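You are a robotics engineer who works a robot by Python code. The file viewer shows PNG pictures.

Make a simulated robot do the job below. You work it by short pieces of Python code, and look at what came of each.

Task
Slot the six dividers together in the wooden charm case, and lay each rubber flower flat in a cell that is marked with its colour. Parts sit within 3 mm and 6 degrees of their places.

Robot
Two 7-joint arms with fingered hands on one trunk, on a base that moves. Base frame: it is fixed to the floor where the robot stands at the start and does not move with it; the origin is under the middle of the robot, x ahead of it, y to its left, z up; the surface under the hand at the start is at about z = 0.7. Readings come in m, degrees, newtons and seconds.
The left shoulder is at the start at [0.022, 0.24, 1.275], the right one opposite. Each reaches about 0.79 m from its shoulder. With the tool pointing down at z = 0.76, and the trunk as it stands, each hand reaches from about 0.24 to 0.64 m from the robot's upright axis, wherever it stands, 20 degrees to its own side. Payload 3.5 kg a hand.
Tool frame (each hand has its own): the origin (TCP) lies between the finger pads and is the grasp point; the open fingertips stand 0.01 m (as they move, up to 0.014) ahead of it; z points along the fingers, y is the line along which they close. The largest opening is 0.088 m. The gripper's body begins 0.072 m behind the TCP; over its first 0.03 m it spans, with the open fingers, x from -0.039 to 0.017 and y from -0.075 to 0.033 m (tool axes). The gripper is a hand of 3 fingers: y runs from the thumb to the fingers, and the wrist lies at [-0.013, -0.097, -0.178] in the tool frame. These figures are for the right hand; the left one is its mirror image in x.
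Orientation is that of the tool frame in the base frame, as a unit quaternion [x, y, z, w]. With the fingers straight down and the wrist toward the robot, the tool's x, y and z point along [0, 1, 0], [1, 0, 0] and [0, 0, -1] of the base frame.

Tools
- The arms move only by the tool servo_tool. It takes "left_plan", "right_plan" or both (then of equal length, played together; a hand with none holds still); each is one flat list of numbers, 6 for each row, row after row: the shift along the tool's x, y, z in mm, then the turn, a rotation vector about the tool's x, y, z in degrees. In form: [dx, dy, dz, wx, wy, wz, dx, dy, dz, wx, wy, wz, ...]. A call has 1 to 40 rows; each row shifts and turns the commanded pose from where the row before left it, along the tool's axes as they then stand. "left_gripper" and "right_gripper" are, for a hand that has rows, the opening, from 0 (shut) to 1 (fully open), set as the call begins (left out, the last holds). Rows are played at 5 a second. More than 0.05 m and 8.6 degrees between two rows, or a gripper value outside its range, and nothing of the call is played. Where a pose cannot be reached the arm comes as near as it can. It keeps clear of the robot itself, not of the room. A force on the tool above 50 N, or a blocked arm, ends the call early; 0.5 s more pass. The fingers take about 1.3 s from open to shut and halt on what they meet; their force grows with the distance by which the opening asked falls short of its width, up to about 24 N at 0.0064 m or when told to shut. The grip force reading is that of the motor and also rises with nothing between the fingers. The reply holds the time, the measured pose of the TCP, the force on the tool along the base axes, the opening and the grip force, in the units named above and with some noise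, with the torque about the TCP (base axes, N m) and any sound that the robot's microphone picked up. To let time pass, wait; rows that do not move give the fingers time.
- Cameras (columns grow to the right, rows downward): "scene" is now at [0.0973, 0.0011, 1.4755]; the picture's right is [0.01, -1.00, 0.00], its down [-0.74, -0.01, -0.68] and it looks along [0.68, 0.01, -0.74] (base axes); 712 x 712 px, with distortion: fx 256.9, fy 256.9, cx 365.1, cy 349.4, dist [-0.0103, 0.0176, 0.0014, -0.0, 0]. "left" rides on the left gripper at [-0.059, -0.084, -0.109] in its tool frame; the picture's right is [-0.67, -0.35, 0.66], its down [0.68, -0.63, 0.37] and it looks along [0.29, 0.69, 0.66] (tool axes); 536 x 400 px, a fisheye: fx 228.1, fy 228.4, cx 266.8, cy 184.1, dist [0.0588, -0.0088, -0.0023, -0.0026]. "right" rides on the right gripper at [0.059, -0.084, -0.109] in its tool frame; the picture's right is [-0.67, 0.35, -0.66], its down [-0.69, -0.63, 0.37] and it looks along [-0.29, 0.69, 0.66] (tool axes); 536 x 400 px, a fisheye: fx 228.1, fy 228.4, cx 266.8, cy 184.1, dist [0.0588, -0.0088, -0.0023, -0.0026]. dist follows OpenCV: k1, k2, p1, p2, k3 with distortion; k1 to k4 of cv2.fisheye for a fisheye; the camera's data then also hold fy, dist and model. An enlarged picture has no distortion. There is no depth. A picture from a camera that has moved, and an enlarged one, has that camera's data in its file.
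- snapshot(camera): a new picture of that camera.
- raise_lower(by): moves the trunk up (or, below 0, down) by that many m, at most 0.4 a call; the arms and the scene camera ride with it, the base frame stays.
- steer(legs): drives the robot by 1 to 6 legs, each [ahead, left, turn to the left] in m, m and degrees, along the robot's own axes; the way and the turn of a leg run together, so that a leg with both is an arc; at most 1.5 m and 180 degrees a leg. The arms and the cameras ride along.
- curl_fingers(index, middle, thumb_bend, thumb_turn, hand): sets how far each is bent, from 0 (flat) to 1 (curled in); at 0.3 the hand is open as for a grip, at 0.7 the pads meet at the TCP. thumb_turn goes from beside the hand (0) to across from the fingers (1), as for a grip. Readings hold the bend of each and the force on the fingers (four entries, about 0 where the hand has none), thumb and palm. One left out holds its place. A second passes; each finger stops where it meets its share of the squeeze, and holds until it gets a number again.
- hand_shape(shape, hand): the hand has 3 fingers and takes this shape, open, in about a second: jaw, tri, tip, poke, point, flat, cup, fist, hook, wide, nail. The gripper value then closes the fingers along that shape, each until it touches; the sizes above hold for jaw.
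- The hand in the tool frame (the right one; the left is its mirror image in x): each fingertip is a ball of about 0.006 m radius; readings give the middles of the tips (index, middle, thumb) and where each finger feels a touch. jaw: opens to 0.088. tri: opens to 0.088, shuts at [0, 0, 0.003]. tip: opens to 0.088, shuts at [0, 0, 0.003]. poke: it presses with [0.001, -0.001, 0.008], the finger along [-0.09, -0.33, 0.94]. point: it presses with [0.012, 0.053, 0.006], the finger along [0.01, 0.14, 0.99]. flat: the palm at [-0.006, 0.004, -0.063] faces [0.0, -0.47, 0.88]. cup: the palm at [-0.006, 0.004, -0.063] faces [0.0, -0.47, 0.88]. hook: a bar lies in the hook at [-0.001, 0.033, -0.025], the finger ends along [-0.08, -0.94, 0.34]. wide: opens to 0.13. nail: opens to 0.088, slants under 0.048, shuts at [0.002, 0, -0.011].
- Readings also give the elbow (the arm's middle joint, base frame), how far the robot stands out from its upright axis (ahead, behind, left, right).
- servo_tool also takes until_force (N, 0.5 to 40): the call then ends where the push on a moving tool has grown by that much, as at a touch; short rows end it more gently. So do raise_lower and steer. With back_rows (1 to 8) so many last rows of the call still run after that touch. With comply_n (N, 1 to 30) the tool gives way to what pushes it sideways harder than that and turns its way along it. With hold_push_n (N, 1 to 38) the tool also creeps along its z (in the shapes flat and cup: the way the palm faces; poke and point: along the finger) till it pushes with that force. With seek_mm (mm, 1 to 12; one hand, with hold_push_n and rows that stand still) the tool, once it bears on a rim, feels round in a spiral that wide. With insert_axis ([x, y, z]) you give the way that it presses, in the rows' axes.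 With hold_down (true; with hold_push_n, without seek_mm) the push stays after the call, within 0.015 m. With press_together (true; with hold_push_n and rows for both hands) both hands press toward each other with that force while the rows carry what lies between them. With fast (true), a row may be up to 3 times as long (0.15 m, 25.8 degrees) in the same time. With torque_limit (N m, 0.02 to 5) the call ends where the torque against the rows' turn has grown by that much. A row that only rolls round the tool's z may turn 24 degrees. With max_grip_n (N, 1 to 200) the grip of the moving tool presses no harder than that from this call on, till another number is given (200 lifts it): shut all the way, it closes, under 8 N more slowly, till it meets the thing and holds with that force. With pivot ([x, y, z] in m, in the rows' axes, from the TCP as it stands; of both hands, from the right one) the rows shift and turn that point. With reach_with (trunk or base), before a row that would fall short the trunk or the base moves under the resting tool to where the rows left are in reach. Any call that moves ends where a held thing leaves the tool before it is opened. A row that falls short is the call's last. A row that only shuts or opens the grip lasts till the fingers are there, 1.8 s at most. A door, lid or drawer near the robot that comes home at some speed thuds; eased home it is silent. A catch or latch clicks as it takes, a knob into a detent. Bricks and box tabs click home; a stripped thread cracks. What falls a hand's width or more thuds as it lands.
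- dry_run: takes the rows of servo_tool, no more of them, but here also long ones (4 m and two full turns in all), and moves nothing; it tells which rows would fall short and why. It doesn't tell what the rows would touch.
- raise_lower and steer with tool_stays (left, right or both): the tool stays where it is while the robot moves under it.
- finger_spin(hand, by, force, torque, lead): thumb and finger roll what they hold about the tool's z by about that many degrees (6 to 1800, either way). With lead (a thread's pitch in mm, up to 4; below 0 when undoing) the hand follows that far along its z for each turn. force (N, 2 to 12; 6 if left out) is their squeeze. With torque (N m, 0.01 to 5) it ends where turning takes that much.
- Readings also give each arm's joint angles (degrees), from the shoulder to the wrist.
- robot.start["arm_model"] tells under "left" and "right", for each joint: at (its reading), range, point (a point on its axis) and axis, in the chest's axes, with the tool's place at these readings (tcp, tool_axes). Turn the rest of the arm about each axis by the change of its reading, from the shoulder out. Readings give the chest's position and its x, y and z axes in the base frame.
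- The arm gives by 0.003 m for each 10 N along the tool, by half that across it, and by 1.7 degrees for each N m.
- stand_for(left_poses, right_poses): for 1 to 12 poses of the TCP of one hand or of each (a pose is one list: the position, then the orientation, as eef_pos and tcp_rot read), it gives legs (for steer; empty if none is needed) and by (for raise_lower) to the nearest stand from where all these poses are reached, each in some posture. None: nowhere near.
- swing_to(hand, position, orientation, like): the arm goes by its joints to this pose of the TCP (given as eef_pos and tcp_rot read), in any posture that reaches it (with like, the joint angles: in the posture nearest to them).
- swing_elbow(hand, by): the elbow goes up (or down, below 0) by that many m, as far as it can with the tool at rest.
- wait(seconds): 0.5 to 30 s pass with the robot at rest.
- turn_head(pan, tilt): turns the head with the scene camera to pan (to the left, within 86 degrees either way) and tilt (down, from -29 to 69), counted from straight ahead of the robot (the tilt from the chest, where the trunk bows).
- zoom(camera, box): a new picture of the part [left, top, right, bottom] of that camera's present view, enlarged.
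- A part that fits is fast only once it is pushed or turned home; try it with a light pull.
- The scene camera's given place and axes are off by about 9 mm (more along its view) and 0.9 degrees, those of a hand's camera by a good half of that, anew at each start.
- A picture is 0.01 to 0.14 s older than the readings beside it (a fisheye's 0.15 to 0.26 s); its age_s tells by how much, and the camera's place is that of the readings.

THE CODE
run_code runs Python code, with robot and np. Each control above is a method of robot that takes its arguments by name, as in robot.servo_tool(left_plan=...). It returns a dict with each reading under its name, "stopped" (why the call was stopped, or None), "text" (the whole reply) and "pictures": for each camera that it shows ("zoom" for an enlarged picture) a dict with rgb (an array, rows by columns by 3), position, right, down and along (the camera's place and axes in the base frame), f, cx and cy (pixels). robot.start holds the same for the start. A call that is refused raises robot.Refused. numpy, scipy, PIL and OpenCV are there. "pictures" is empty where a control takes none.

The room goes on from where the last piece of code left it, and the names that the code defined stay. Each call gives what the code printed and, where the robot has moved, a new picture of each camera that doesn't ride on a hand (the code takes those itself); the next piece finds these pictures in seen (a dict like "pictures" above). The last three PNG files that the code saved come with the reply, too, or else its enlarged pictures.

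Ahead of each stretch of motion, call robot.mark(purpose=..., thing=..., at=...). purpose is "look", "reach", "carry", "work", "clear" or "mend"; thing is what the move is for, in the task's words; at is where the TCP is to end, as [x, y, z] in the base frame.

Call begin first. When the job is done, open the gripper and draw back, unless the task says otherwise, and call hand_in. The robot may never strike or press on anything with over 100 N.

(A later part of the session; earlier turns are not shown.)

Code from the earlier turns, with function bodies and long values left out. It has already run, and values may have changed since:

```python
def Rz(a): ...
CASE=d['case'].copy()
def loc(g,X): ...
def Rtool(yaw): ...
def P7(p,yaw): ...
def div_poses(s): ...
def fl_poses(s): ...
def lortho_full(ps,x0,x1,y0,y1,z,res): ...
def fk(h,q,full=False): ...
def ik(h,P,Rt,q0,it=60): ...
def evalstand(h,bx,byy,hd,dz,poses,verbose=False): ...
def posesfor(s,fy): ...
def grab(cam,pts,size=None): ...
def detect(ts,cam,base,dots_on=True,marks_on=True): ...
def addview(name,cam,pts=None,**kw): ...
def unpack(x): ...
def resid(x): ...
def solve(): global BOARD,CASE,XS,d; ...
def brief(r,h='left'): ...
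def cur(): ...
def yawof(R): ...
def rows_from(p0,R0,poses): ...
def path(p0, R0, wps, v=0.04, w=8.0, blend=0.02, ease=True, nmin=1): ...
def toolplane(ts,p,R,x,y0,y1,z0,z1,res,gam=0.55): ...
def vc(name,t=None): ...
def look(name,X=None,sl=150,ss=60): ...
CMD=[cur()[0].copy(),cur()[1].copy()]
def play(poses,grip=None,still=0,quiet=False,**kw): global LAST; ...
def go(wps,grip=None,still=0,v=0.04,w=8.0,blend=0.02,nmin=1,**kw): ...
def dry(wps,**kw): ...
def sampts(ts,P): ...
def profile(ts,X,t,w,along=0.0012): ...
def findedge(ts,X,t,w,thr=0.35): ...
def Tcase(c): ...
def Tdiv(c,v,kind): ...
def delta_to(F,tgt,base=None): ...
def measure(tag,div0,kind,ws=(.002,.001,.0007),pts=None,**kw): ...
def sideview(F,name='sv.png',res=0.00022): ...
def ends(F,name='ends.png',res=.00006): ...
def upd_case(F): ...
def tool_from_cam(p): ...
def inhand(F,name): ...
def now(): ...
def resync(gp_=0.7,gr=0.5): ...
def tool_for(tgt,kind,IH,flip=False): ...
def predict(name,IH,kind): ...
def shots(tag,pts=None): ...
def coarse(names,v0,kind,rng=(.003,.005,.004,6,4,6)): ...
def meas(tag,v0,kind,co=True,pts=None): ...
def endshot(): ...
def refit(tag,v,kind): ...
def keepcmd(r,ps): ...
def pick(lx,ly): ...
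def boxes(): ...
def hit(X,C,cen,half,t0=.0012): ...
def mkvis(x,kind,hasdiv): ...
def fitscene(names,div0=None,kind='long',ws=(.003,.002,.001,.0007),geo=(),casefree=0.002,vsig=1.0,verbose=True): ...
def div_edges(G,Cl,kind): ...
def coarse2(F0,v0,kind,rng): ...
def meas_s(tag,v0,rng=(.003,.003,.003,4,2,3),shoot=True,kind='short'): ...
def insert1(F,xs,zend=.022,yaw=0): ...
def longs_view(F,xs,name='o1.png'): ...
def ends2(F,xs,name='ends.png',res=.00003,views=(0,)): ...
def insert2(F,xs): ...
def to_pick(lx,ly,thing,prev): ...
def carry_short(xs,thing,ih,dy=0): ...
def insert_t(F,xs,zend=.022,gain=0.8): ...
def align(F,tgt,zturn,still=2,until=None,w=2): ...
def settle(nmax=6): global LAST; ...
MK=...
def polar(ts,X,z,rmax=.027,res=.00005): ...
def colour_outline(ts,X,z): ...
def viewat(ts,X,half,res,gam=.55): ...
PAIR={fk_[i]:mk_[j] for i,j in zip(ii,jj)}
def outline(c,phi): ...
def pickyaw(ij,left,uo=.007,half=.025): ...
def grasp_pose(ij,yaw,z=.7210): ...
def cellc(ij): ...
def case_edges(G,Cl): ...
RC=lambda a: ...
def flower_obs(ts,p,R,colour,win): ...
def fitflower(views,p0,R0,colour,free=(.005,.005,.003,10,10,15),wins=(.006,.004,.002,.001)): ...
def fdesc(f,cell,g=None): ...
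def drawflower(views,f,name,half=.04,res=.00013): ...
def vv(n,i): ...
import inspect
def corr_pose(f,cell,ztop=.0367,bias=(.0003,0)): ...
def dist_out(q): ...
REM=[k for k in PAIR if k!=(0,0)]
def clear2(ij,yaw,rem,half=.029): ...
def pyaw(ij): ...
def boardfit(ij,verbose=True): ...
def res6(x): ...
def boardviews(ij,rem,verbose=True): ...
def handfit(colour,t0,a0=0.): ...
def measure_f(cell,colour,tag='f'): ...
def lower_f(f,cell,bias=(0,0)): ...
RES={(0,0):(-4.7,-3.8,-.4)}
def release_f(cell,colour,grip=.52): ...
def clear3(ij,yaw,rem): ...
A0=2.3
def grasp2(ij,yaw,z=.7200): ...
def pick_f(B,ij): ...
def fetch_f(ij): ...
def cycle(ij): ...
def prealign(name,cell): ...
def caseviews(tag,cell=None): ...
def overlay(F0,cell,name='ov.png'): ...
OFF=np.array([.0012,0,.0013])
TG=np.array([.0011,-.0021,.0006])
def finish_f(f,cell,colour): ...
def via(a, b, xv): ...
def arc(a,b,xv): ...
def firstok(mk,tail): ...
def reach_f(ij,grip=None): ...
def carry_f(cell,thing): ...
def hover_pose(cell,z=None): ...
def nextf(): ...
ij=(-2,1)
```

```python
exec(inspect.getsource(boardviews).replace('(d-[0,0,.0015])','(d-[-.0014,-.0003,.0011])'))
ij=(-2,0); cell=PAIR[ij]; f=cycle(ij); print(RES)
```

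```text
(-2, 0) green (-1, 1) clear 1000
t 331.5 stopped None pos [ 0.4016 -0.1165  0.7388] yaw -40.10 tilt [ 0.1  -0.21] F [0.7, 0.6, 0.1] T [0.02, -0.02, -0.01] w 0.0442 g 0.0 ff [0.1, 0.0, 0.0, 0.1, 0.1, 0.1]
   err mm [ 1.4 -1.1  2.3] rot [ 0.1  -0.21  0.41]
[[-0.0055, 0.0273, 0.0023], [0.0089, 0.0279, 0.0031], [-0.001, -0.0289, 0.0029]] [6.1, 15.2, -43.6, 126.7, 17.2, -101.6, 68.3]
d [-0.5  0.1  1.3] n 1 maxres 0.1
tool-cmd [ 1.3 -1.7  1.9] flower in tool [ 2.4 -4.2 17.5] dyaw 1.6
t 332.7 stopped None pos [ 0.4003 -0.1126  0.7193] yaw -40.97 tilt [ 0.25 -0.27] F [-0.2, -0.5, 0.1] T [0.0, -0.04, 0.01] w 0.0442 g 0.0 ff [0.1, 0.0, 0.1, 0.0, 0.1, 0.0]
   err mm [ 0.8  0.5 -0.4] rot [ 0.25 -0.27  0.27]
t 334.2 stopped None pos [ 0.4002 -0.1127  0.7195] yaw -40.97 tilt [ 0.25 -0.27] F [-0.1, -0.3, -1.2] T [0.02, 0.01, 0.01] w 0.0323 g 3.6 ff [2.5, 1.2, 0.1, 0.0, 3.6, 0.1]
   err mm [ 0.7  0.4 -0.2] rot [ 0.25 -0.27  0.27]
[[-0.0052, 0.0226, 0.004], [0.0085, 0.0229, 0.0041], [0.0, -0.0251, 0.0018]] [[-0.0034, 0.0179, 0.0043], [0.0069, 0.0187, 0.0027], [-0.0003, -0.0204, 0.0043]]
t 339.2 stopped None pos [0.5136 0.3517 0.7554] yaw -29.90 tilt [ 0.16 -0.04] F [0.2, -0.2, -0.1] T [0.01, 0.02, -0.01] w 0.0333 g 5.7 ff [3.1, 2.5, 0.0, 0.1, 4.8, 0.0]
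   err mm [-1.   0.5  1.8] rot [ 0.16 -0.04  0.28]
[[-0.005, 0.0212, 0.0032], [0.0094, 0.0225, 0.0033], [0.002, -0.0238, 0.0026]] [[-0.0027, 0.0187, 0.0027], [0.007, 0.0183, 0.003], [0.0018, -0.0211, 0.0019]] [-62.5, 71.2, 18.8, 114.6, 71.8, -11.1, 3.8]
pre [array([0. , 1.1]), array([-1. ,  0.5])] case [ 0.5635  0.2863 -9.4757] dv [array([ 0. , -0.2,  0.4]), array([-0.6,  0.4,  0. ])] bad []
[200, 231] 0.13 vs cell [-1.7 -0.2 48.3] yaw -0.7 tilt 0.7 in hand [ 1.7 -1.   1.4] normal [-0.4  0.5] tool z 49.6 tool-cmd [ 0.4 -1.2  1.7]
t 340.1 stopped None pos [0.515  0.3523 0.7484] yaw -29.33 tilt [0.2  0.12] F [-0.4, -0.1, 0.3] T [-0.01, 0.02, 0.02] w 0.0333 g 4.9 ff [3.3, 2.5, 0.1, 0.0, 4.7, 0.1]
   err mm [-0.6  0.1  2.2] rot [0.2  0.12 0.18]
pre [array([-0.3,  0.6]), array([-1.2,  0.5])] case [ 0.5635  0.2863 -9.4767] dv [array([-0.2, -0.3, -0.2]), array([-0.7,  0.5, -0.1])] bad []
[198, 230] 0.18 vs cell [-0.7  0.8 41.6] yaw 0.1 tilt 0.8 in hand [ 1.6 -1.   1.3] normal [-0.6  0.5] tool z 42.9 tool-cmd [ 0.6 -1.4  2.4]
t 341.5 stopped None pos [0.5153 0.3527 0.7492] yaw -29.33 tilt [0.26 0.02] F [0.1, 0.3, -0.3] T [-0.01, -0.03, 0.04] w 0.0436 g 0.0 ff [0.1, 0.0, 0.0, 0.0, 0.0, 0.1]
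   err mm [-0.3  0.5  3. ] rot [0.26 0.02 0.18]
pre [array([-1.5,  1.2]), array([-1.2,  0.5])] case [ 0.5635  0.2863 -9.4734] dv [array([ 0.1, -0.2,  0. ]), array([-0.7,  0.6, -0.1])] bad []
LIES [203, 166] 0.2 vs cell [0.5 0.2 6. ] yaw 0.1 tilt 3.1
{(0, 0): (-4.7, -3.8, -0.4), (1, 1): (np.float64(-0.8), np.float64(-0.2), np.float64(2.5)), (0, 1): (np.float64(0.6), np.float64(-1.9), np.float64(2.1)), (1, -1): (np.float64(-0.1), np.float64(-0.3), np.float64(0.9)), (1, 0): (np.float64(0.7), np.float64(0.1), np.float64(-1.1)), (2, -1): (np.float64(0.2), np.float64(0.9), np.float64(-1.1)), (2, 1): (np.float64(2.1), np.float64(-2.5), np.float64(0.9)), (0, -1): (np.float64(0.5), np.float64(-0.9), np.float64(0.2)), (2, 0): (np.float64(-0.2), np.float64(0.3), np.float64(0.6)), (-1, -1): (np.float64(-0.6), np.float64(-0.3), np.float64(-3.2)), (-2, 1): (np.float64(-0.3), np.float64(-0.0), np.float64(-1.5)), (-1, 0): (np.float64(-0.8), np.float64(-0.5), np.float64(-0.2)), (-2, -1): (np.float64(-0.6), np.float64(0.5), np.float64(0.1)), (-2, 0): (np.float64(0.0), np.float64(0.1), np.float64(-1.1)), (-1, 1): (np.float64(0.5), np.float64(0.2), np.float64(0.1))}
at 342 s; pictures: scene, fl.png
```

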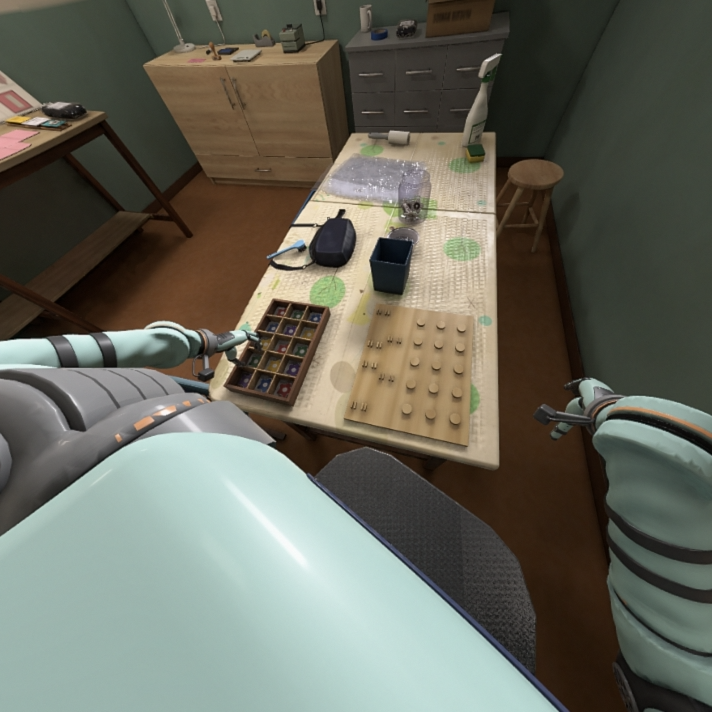

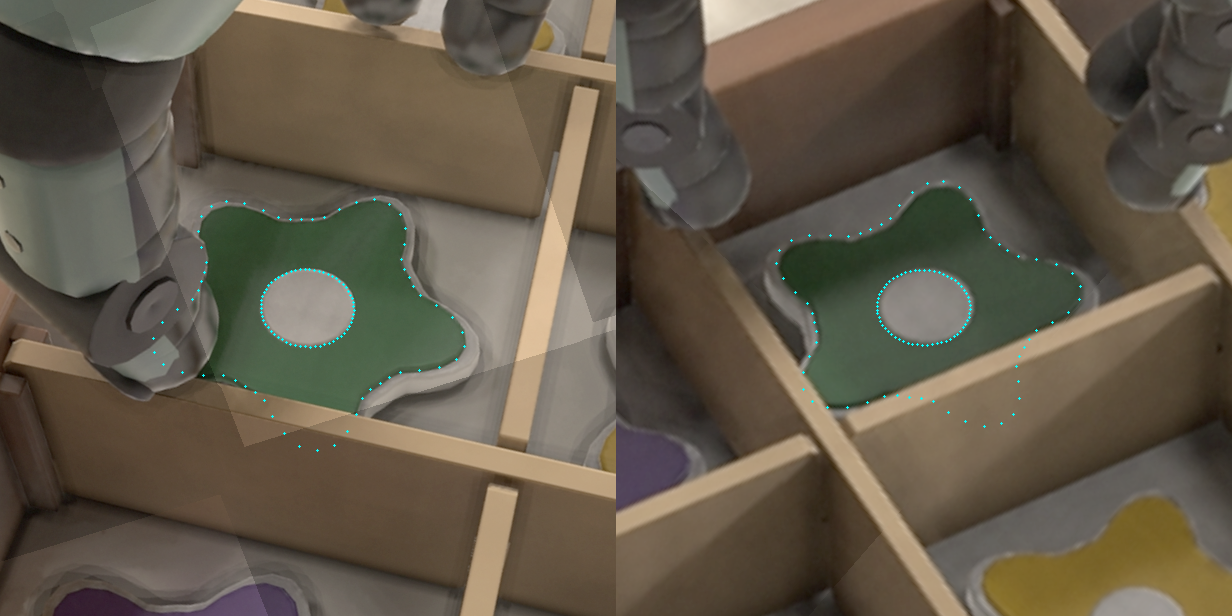

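```python
TH=np.array([0,-.050,.0013]); cell=(0,0)
def thumb_pose(X,h,R=None):
    R=CMD[1] if R is None else R
    p=X-R@TH; return np.r_[p[:2]-OFF[:2],CASE[2]+h+TH[2]+.006-OFF[2]],R   # h: ball's underside over the floor
Xf=cellc(cell)+Rz(CASE[3])@[RES[cell][0]/1000,RES[cell][1]/1000,0]
wp=thumb_pose(Xf,.045); low=thumb_pose(Xf,.004); p=CMD[0].copy()
X2=cellc((2,1))+Rz(CASE[3])@[.0021,-.0025,0]
ps=path(*CMD,[(np.r_[p[:2],wp[0][2]+.003],CMD[1]),wp],v=.03,blend=.012)
print(robot.dry_run(left_plan=rows_from(*CMD,ps+[low,wp]+path(*wp,[thumb_pose(X2,.045),thumb_pose(X2,.004)])))['text'])
robot.mark(purpose='mend',thing='red flower',at=[float(x) for x in low[0]])
r=play(ps,grip=1.0)
LAST=robot.curl_fingers(index=1.0,middle=1.0,thumb_bend=0.28,hand='left'); brief(LAST); print(LAST['left_fingertips'],LAST['left_bend'])
look('lk',cur()[0]+cur()[1]@[0,-.02,0],sl=220,ss=70)
```

```text
every row is in reach
left fingertips at the last pose, as now bent (base frame): [[0.751, 0.279, 0.714], [0.757, 0.292, 0.713], [0.704, 0.312, 0.715]]
t 343.2 stopped None pos [0.6    0.2583 0.757 ] yaw -29.33 tilt [0.26 0.02] F [1.2, -0.2, -0.1] T [0.0, 0.01, -0.02] w 0.0865 g 0.0 ff [0.0, 0.1, 0.0, 0.1, 0.1, 0.0]
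   err mm [-0.6 -0.4  0.3] rot [0.26 0.02 0.18]
t 344.5 stopped None pos [0.6002 0.2586 0.757 ] yaw -29.33 tilt [0.26 0.02] F [-0.2, -0.2, 0.5] T [0.05, 0.02, -0.03] w 0.0674 g 0.0 ff [0.0, 0.0, 0.1, 0.0, 0.0, 0.0]
[[-0.0099, 0.0315, 0.0067], [0.0093, 0.0356, 0.003], [-0.0002, -0.0496, 0.0011]] [0.43, 0.42, 0.29, 0.97]
at 344 s; pictures: scene, lk.png
```

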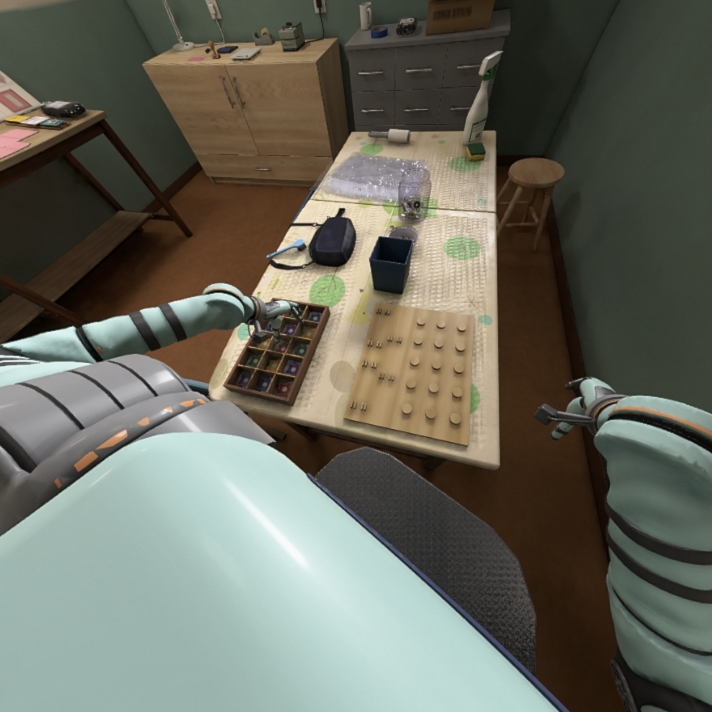

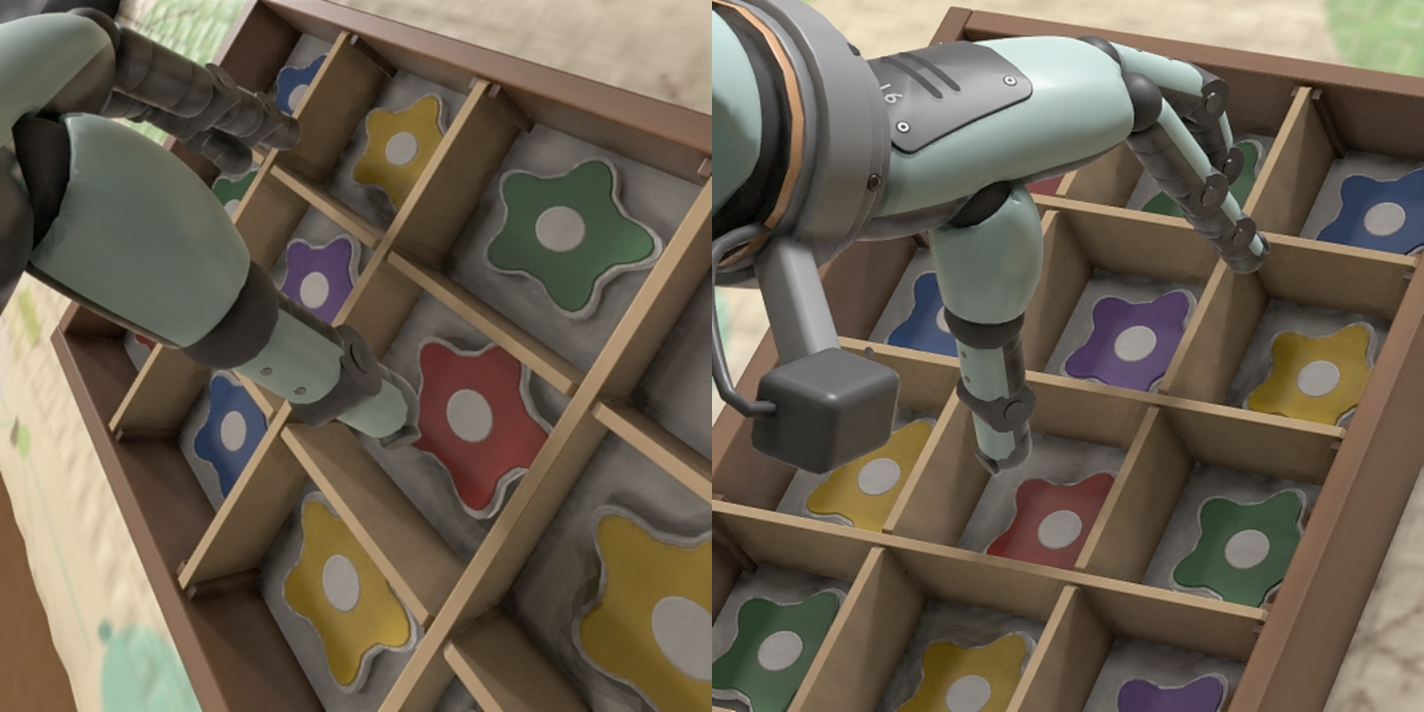

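```python
r=play([],still=1,max_grip_n=200); print(r['left_fingertips'],r['left_bend'])
if min(r['left_bend'][:2])<.9:
    LAST=robot.curl_fingers(index=1.0,middle=1.0,hand='left'); brief(LAST); print(LAST['left_fingertips'],LAST['left_bend'])
look('lk',cur()[0]+cur()[1]@[0,-.02,0],sl=220,ss=70)
```

```text
t 345.2 stopped None pos [0.6002 0.2586 0.757 ] yaw -29.33 tilt [0.26 0.02] F [-0.8, -0.4, 0.5] T [0.02, 0.02, 0.0] w 0.0384 g 0.1 ff [0.1, 0.0, 0.1, 0.1, 0.0, 0.1]
   err mm [-0.4 -0.1  0.3] rot [0.26 0.02 0.18]
[[-0.0041, 0.0014, 0.002], [0.0091, 0.0076, -0.0051], [0.0005, -0.0507, 0.0008]] [0.71, 0.72, 0.34, 0.97]
t 346.5 stopped None pos [0.6003 0.2586 0.757 ] yaw -29.33 tilt [0.26 0.02] F [-0.5, -0.4, -0.2] T [0.01, 0.0, 0.0] w 0.0271 g 0.1 ff [0.0, 0.0, 0.1, 0.0, 0.1, 0.1]
[[-0.0044, -0.0114, -0.0117], [0.0085, -0.0151, -0.0383], [0.0002, -0.0525, 0.0011]] [0.8, 0.93, 0.34, 0.98]
at 346 s; pictures: scene, lk.png
```

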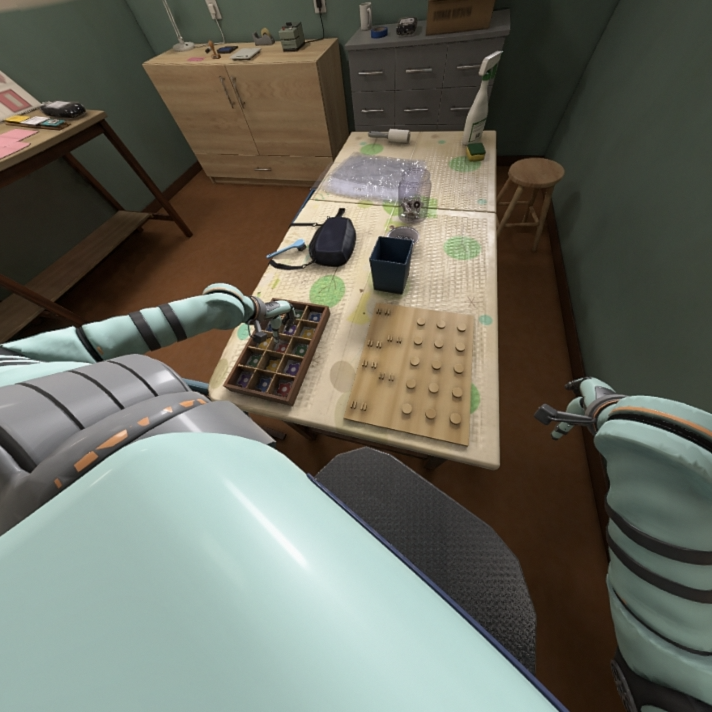

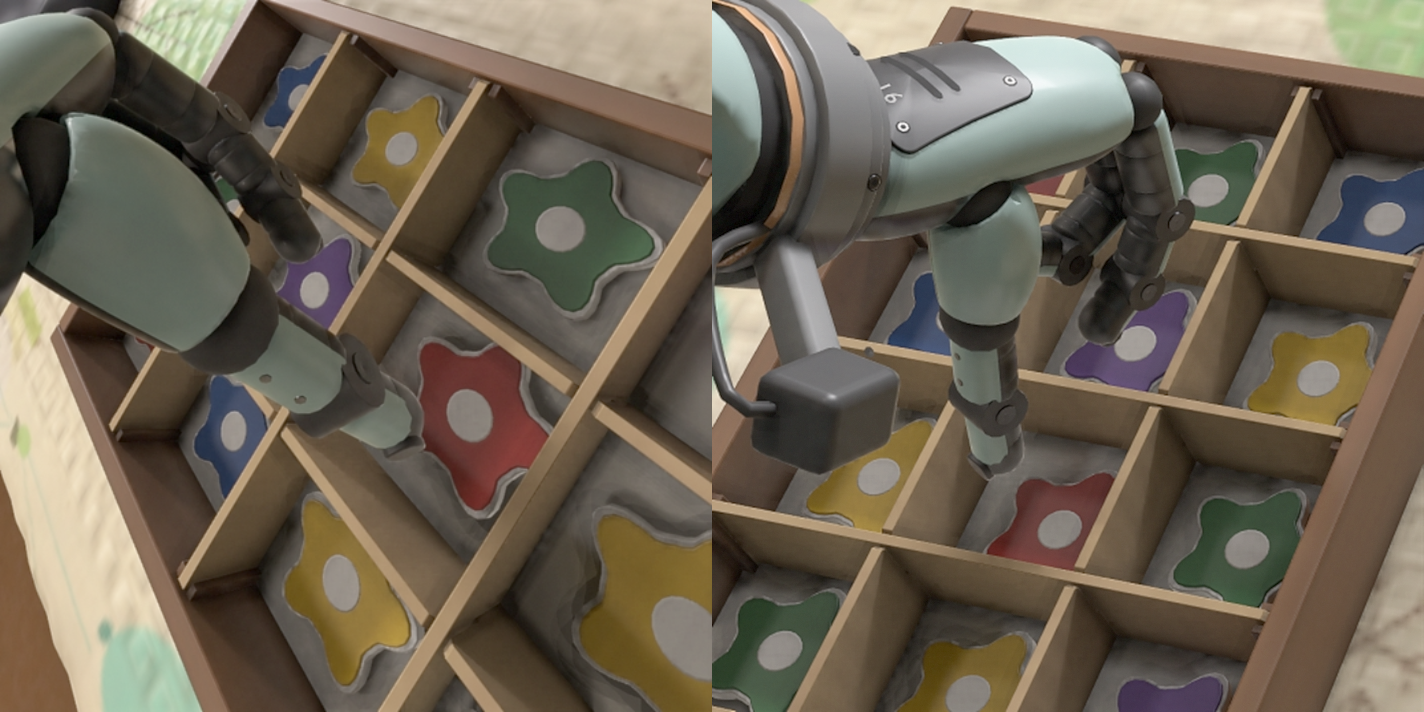

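```python
LAST=robot.wait(seconds=0.5); brief(LAST); print(LAST['left_fingertips'],LAST['left_bend'],LAST['left_shape'],LAST.get('left_touch'))
look('lk',cur()[0]+cur()[1]@[0,-.02,-.01],sl=220,ss=60)
```

```text
t 347.0 stopped None pos [0.6003 0.2586 0.757 ] yaw -29.33 tilt [0.26 0.02] F [0.0, 0.8, 0.6] T [-0.01, 0.02, 0.04] w 0.0272 g 0.1 ff [0.0, 0.0, 0.0, 0.0, 0.1, 0.0]
[[-0.0029, -0.0147, -0.0196], [0.0083, -0.0103, -0.0443], [0.0002, -0.0525, 0.0011]] [0.84, 0.97, 0.33, 0.99] fingers None
at 347 s; pictures: scene, lk.png
```

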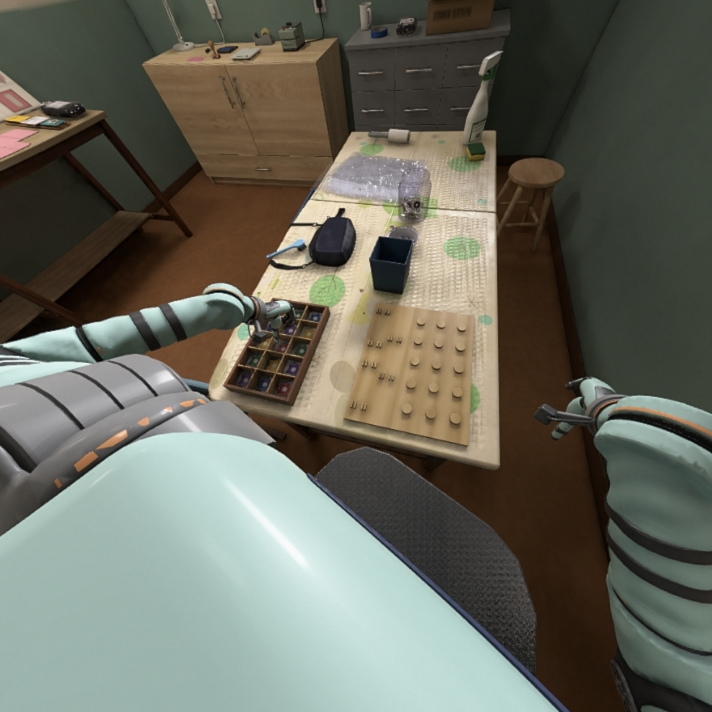

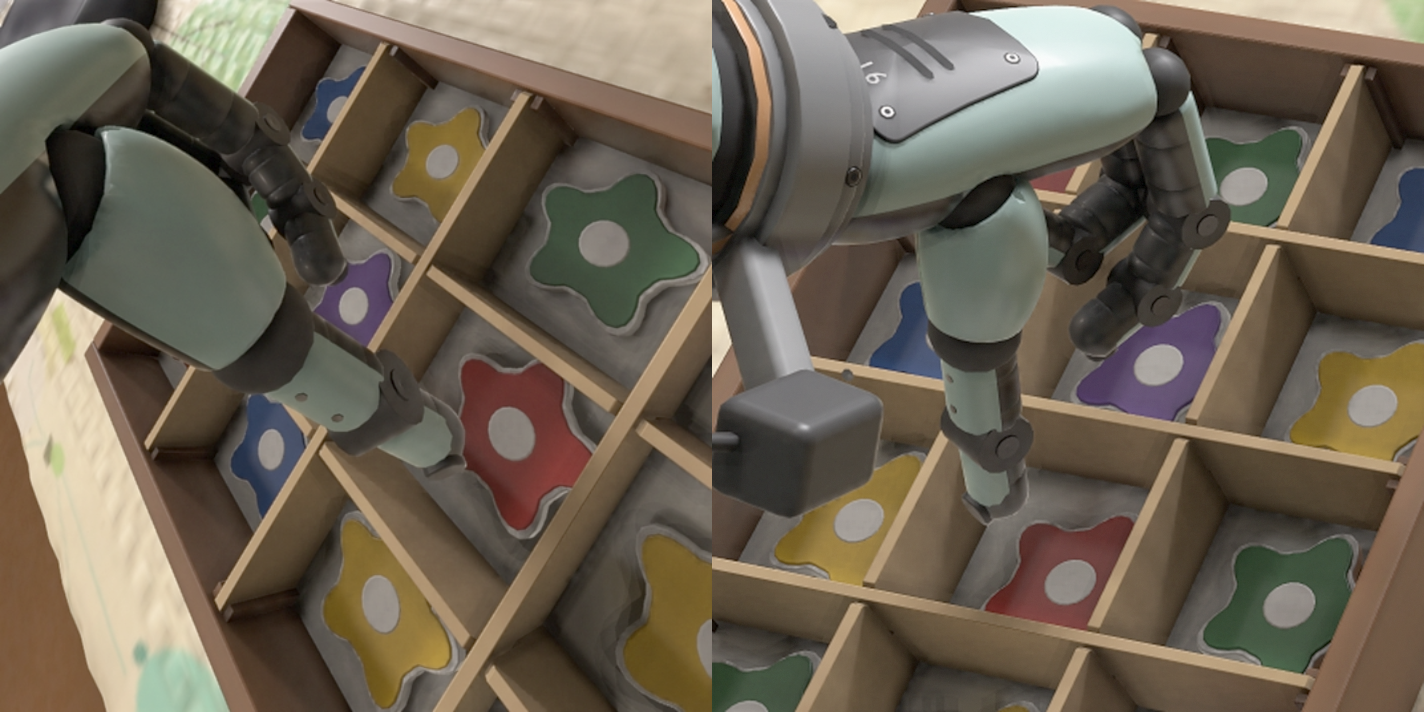

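```python
def lies(cell,tag='fb',p0=None):
    F0=caseviews(tag,cell); g=np.r_[np.array(RES[cell][:2],float)/1000,0] if p0 is None else np.r_[p0,0]
    f=fitflower(F0['views'],cellc(cell)+Rz(CASE[3])@g+[0,0,.0055],Rz(CASE[3]-90),MK[cell],free=(.005,.005,.0005,1,1,15)); l,yw,tl=fdesc(f,cell)
    pt,Rt=F0['tool']; th=loc(CASE,pt+Rt@np.array(LAST['left_fingertips'][2]))-[cell[0]*.057,cell[1]*.057,CASE[2]]
    print('LIES',f['n'],f['mad'],'vs cell',np.round(l*1000,1),'yaw',round(yw,1),'tilt',round(tl,1),'thumb ball',np.round(th*1000,1)); RES[cell]=(round(float(l[0])*1000,1),round(float(l[1])*1000,1),round(float(yw),1))
    drawflower(F0['views'],f,'fl.png'); return l,th,F0
l,th,F0=lies(cell)
def touch_down(l,th,lead=0.):
    u=-l[:2]/np.linalg.norm(l[:2]); d=Rz(CASE[3])@np.r_[l[:2]+lead*u-th[:2],0]; dz=th[2]-.006-.0055+.003
    p=CMD[0]+d; R=CMD[1]
    ps=path(*CMD,[(p-[0,0,.012],R),(p-[0,0,dz-.009],R)],v=.005,blend=.003,ease=False)
    ps+=path(*ps[-1],[(p-[0,0,dz],R)],v=.002,ease=False)
    r=play(ps,until_force=1.5); keepcmd(r,ps); print(r['left_fingertips'],r['left_bend'],r.get('left_touch')); return r
r=touch_down(l,th,.001)
l,th,F0=lies(cell)
```

```text
pre [array([0. , 1.2]), array([-1.2,  0.2])] case [ 0.5635  0.2863 -9.4743] dv [array([-0.3,  0.1,  0.7]), array([-0.2,  0.5, -0.2])] bad []
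LIES [217, 177] 0.15 vs cell [-4.6 -3.7  5.4] yaw -0.5 tilt 1.2 thumb ball [-7.4 -3.5 51.3]
t 350.0 stopped stopped in row 12 (left hand): the force on the tool changed by as much as was asked; the commanded pose now lies on the row's line, as far along as the tool got pos [0.6039 0.2591 0.718 ] yaw -29.33 tilt [0.35 0.07] F [-1.2, 0.3, -0.2] T [0.0, 0.0, 0.02] w 0.0529 g 0.7 ff [0.0, 0.0, 0.1, 0.0, 0.2, 0.0]
   err mm [-0.2  0.7  4.2] rot [0.35 0.07 0.18]
   NOTE ["stopped in row 12 (left hand): the force on the tool changed by as much as was asked; the commanded pose now lies on the row's line, as far along as the tool got"]
[[-0.0046, -0.0041, -0.0488], [0.0081, -0.0067, -0.0477], [0.0079, -0.0501, -0.0002]] [1.0, 1.0, 0.15, 1.0] None
pre [array([0.8, 2.4]), array([-1.2,  0.2])] case [ 0.5635  0.2863 -9.4777] dv [array([-0.2, -0.1,  1.3]), array([-0.2,  0.6, -0.2])] bad []
LIES [20, 28] 0.26 vs cell [-5.3 -2.8  5.7] yaw 5.9 tilt 0.8 thumb ball [ 0.8  3.  13.3]
at 350 s; pictures: scene, fl.png
```

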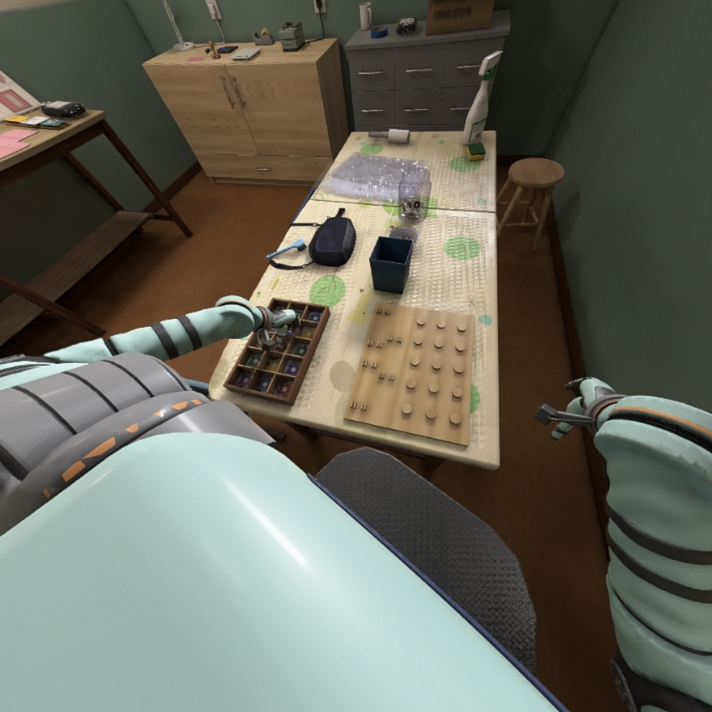

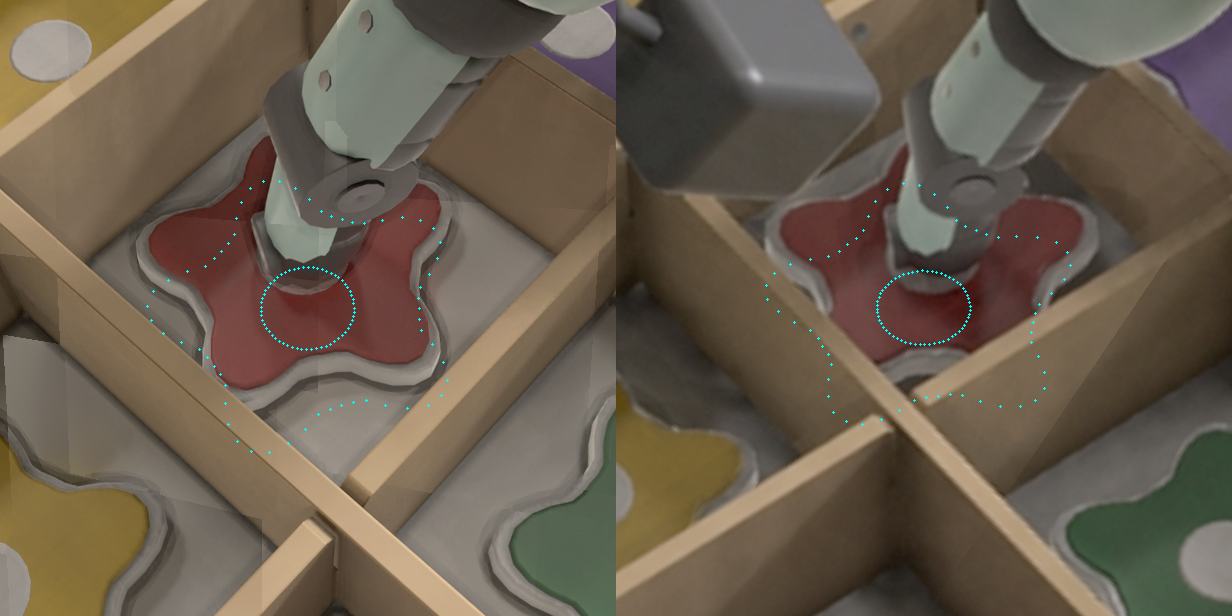

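```python
def refit(F0,cell,g):
    f=fitflower(F0['views'],cellc(cell)+Rz(CASE[3])@np.r_[g,0]+[0,0,.0055],Rz(CASE[3]-90),MK[cell],free=(.005,.005,.0005,1,1,15)); l,yw,tl=fdesc(f,cell)
    print(g,f['n'],f['mad'],np.round(l*1000,1),round(yw,1),round(tl,1)); return f
best=max([refit(F0,cell,g) for g in ([0,.002],[.001,.003],[-.001,.001])],key=lambda f:sum(f['n']))
im=drawflower(F0['views'],best,'fl.png'); print(LAST['text'][:700])
```

```text
[0, 0.002] [149, 151] 0.18 [-0.1  2.7  6.4] -1.0 0.5
[0.001, 0.003] [149, 151] 0.18 [-0.1  2.7  6.3] -1.0 0.4
[-0.001, 0.001] [149, 151] 0.18 [-0.1  2.7  6.4] -1.0 0.5
time: 350.0
left_eef_pos: [0.6039, 0.2591, 0.718]
left_tcp_rot: [0.863, 0.505, 0.001, -0.003]
left_ft_force: [-1.2, 0.3, -0.2]
left_torque: [0.0, 0.0, 0.02]
left_width: 0.0529
left_grip_force: 0.7
left_shape: fingers
left_bend: [1.0, 1.0, 0.15, 1.0]
left_finger forces: [0.0, 0.0, 0.1, 0.0, 0.2, 0.0]
left_fingertips: [[-0.0046, -0.0041, -0.0488], [0.0081, -0.0067, -0.0477], [0.0079, -0.0501, -0.0002]]
left_joint angles: [-26.3, 64.3, 3.9, 108.6, 59.2, -36.5, 25.2]
left_elbow: [0.3065, 0.4566, 1.0259]
right_eef_pos: [0.3815, -0.3213, 0.8406]
right_tcp_rot: [0.867, 0.498, -0.003, -0.001]
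right_ft_force: [-0.1, -0.7, -0.1]
right_torque: [-0.02, -0.02, -0.01]
right_width: 0.0876
right_grip_force:
at 350 s; pictures: fl.png
```

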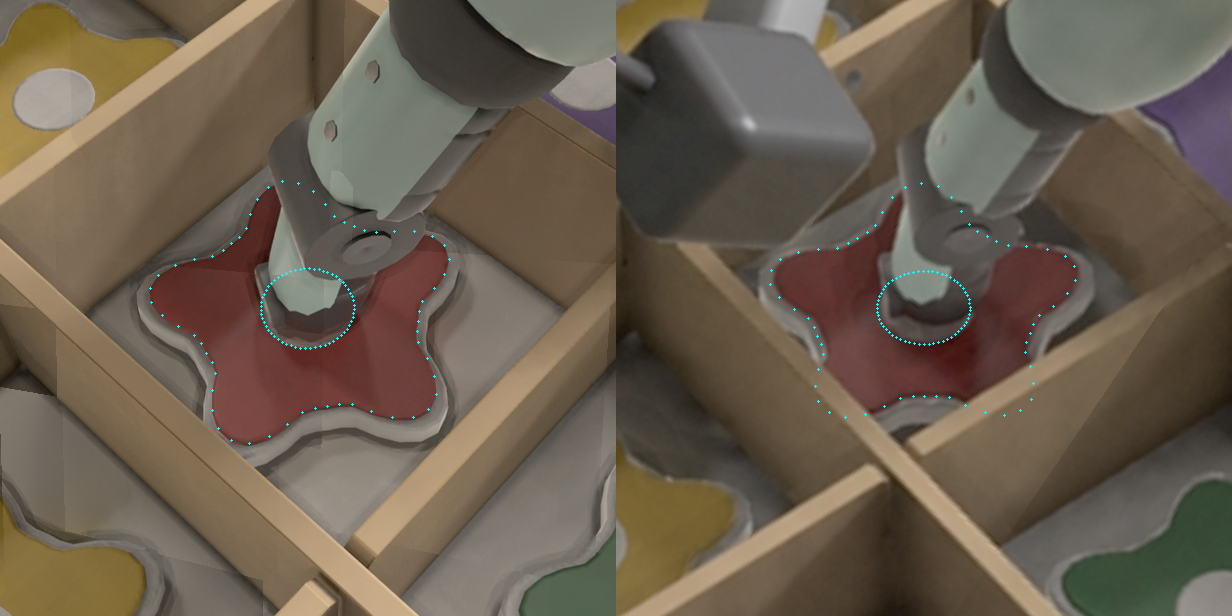

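```python
RES[cell]=(-.1,2.7,-1.)
def drag(dxy,n0=4,push=1.2):
    d=Rz(CASE[3])@np.r_[dxy,0]; p,R=CMD[0].copy(),CMD[1]; n=max(2,int(np.ceil(np.linalg.norm(d)/.001)))
    ps=[(p,R)]*n0+[(p+d*(k+1)/n,R) for k in range(n)]
    r=play(ps,still=1,hold_push_n=push); CMD[0][2]=cur()[0][2]
    print(r['left_fingertips'][2],r['left_bend'],r.get('left_touch'),r.get('left_mean force')); return r
r=drag([0,-.0025])
l,th,F0=lies(cell,p0=[0,.001])
```

```text
t 352.3 stopped None pos [0.6033 0.2561 0.7179] yaw -29.33 tilt [0.35 0.07] F [0.6, -0.4, 0.6] T [0.01, 0.04, 0.03] w 0.0521 g 0.6 ff [0.0, 0.0, 0.0, 0.1, 0.9, 0.1]
   err mm [-0.4  0.1 -0.1] rot [0.35 0.07 0.18]
[0.0093, -0.0474, 0.0] [1.0, 1.0, 0.22, 1.0] [None, None, [0.0097, -0.0473, 0.0065]] None
pre [array([-0.4,  0.3]), array([-1.,  0.])] case [ 0.5635  0.2863 -9.4785] dv [array([ 0.1, -0.6, -0.3]), array([-0.1,  0.7, -0.3])] bad [('lfb', 10, 41, 0.41)]
LIES [146, 143] 0.11 vs cell [2.8 1.1 5.6] yaw -0.7 tilt 0.6 thumb ball [ 3.8  0.2 13.1]
at 352 s; pictures: scene, fl.png
```

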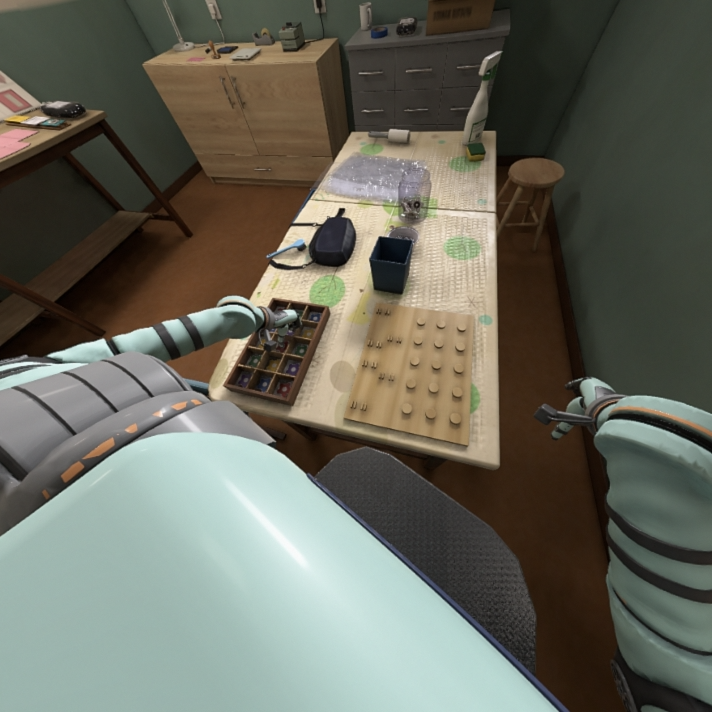

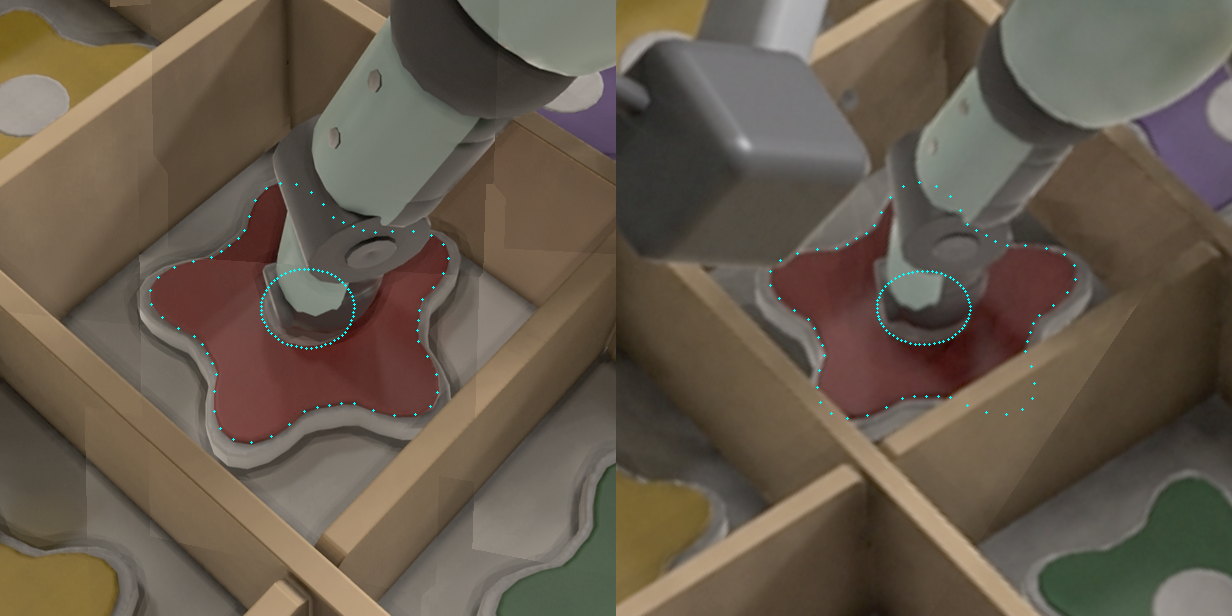

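```python
r=drag([-.003,-.0012],n0=0)
l,th,F0=lies(cell,p0=[0.001,.0])
```

```text
t 353.5 stopped None pos [0.6004 0.255  0.7201] yaw -29.59 tilt [0.26 0.02] F [0.3, 0.5, 1.1] T [0.0, -0.01, -0.02] w 0.0507 g 0.7 ff [0.0, 0.0, 0.1, 0.0, 0.7, 0.1]
   err mm [-0.2 -0.3  2.2] rot [ 0.26  0.02 -0.07]
[0.0085, -0.0437, 0.0019] [1.0, 1.0, 0.33, 1.0] [None, None, [0.0075, -0.0439, 0.0074]] None
pre [array([-0.4, -0.9]), array([-1.2,  0.2])] case [ 0.5635  0.2863 -9.4772] dv [array([-0. , -0.7, -0.6]), array([-0.2,  0.6, -0.1])] bad []
LIES [125, 117] 0.13 vs cell [ 3.4 -2.6  5.7] yaw 1.5 tilt 0.3 thumb ball [ 4.8 -2.5 12.6]
at 354 s; pictures: scene, fl.png
```

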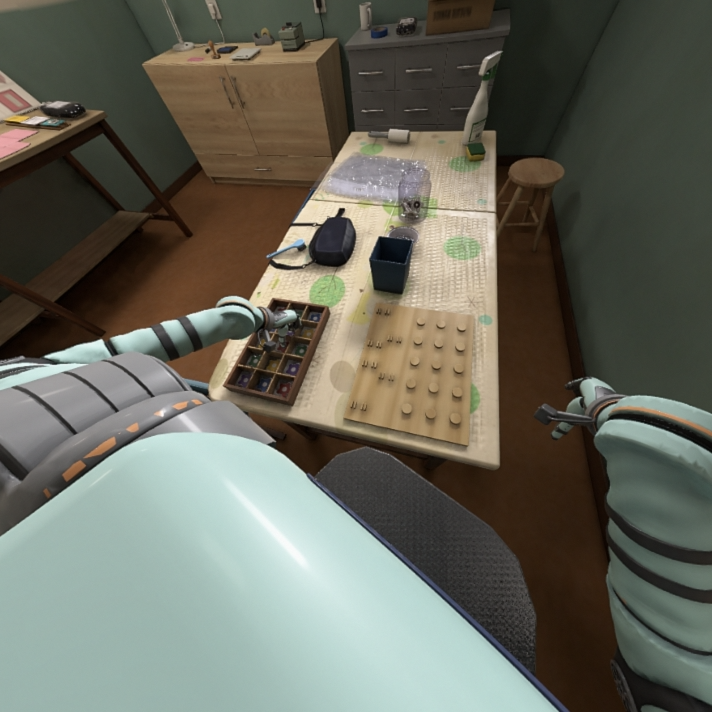

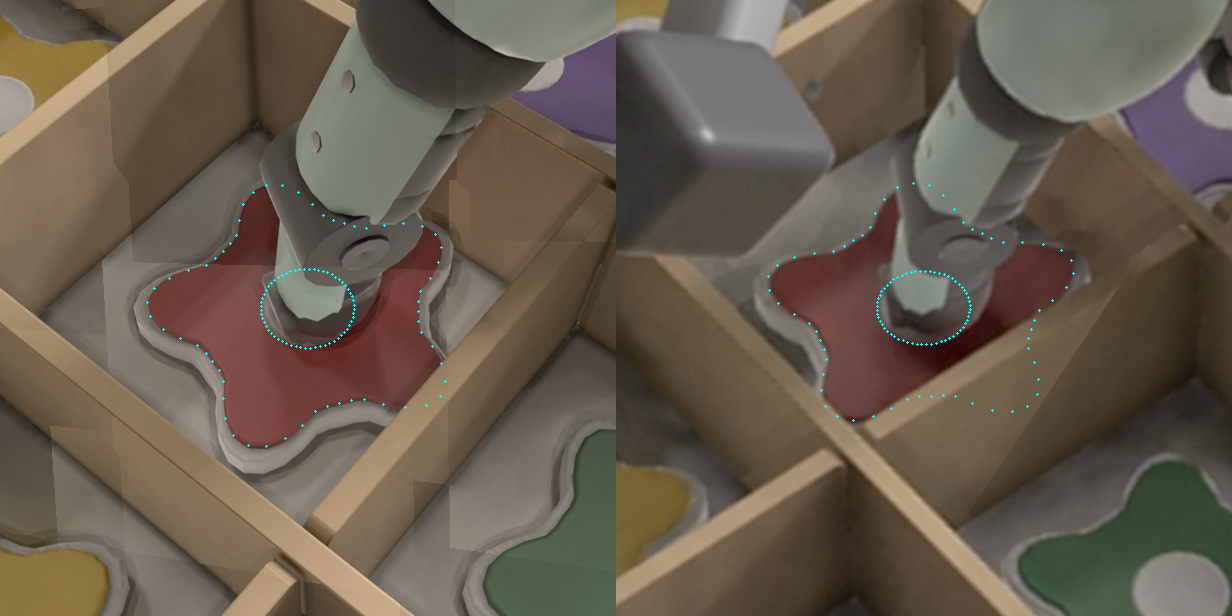

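```python
for k in range(4):
    prev=np.array(LAST['left_fingertips'][2]); LAST=robot.wait(seconds=0.5); t=np.array(LAST['left_fingertips'][2])
    print(LAST['time'],t,LAST['left_bend'],LAST['left_finger forces'],LAST['left_eef_pos'])
    if np.abs(t-prev).max()<.0004: break
l,th,F0=lies(cell,p0=[0.003,-.0025])
```

```text
354.0 [ 0.007  -0.0459  0.0003] [1.0, 1.0, 0.37, 1.0] [0.0, 0.0, 0.0, 0.0, 1.0, 0.0] [0.5999, 0.2562, 0.7189]
354.6 [ 0.007  -0.0459  0.0003] [1.0, 1.0, 0.38, 1.0] [0.0, 0.0, 0.0, 0.1, 1.8, 0.0] [0.5998, 0.2562, 0.7189]
pre [array([-1.8,  0.5]), array([-1.2,  0.2])] case [ 0.5635  0.2863 -9.4807] dv [array([ 0. , -0.5,  0.4]), array([-0.3,  0.5, -0.1])] bad [('lfb', 4, 34, 0.41)]
LIES [117, 114] 0.09 vs cell [ 1.1 -2.6  5.8] yaw 1.5 tilt 0.3 thumb ball [ 2.2 -3.  13.4]
at 355 s; pictures: scene, fl.png
```

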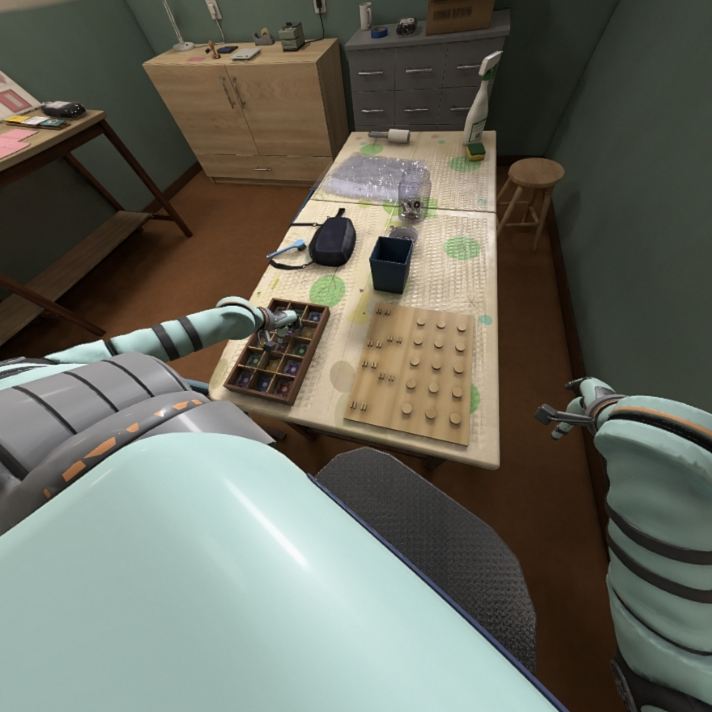

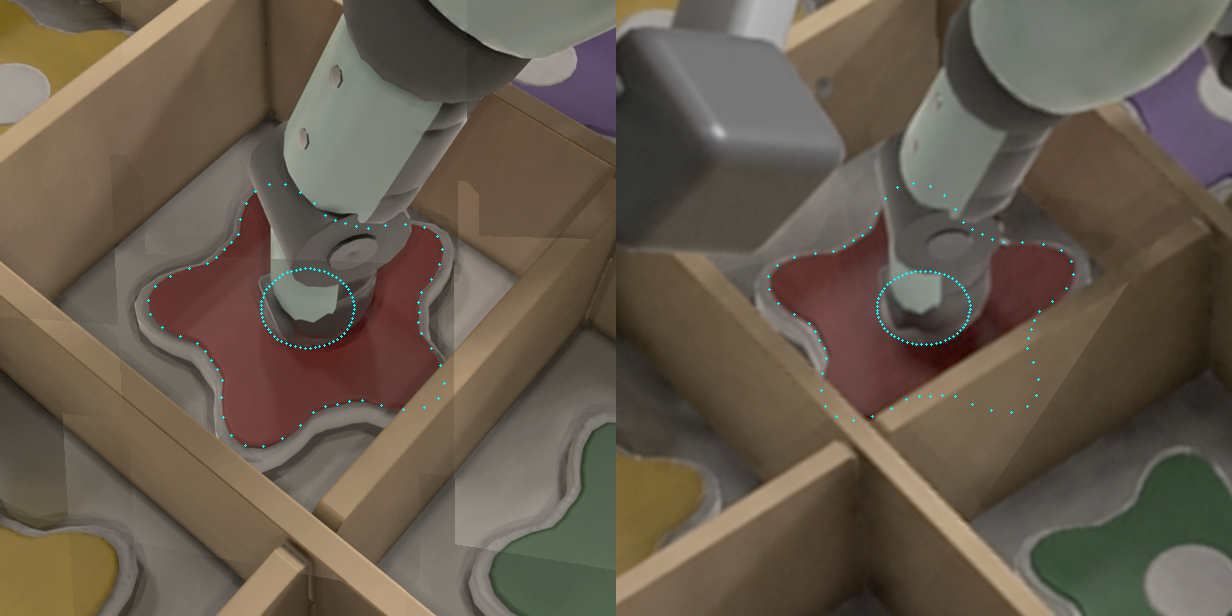

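```python
CMD[0][2]=cur()[0][2]-.0008
def stroke(dxy,lift=.005):
    d=Rz(CASE[3])@np.r_[dxy,0]; p,R=CMD[0].copy(),CMD[1]
    r=play([(p+d*.6,R),(p+d,R),(p+d,R),(p+d+[0,0,lift],R)],still=1)
    print(r['left_fingertips'][2],r['left_bend'],r.get('left_touch')); return r
r=stroke([-.0011,.0028])
l,th,F0=lies(cell,p0=[0.,0.])
```

```text
t 356.1 stopped None pos [0.6004 0.2582 0.7243] yaw -29.43 tilt [0.1  0.06] F [-0.5, 1.3, -0.3] T [-0.01, -0.07, 0.0] w 0.0529 g 0.0 ff [0.0, 0.0, 0.0, 0.0, 0.0, 0.1]
   err mm [ 0.5 -0.   1.2] rot [0.1  0.06 0.09]
[0.0006, -0.0499, 0.0017] [1.0, 1.0, 0.35, 1.0] None
pre [array([-2.1, -1. ]), array([-1.2,  0.2])] case [ 0.5635  0.2863 -9.4739] dv [array([-0.2, -0.5, -1. ]), array([-0.2,  0.6, -0.1])] bad []
LIES [128, 95] 0.11 vs cell [-0.3  1.   5.1] yaw 1.5 tilt 1.8 thumb ball [-5.4 -5.4 17. ]
at 356 s; pictures: scene, fl.png
```

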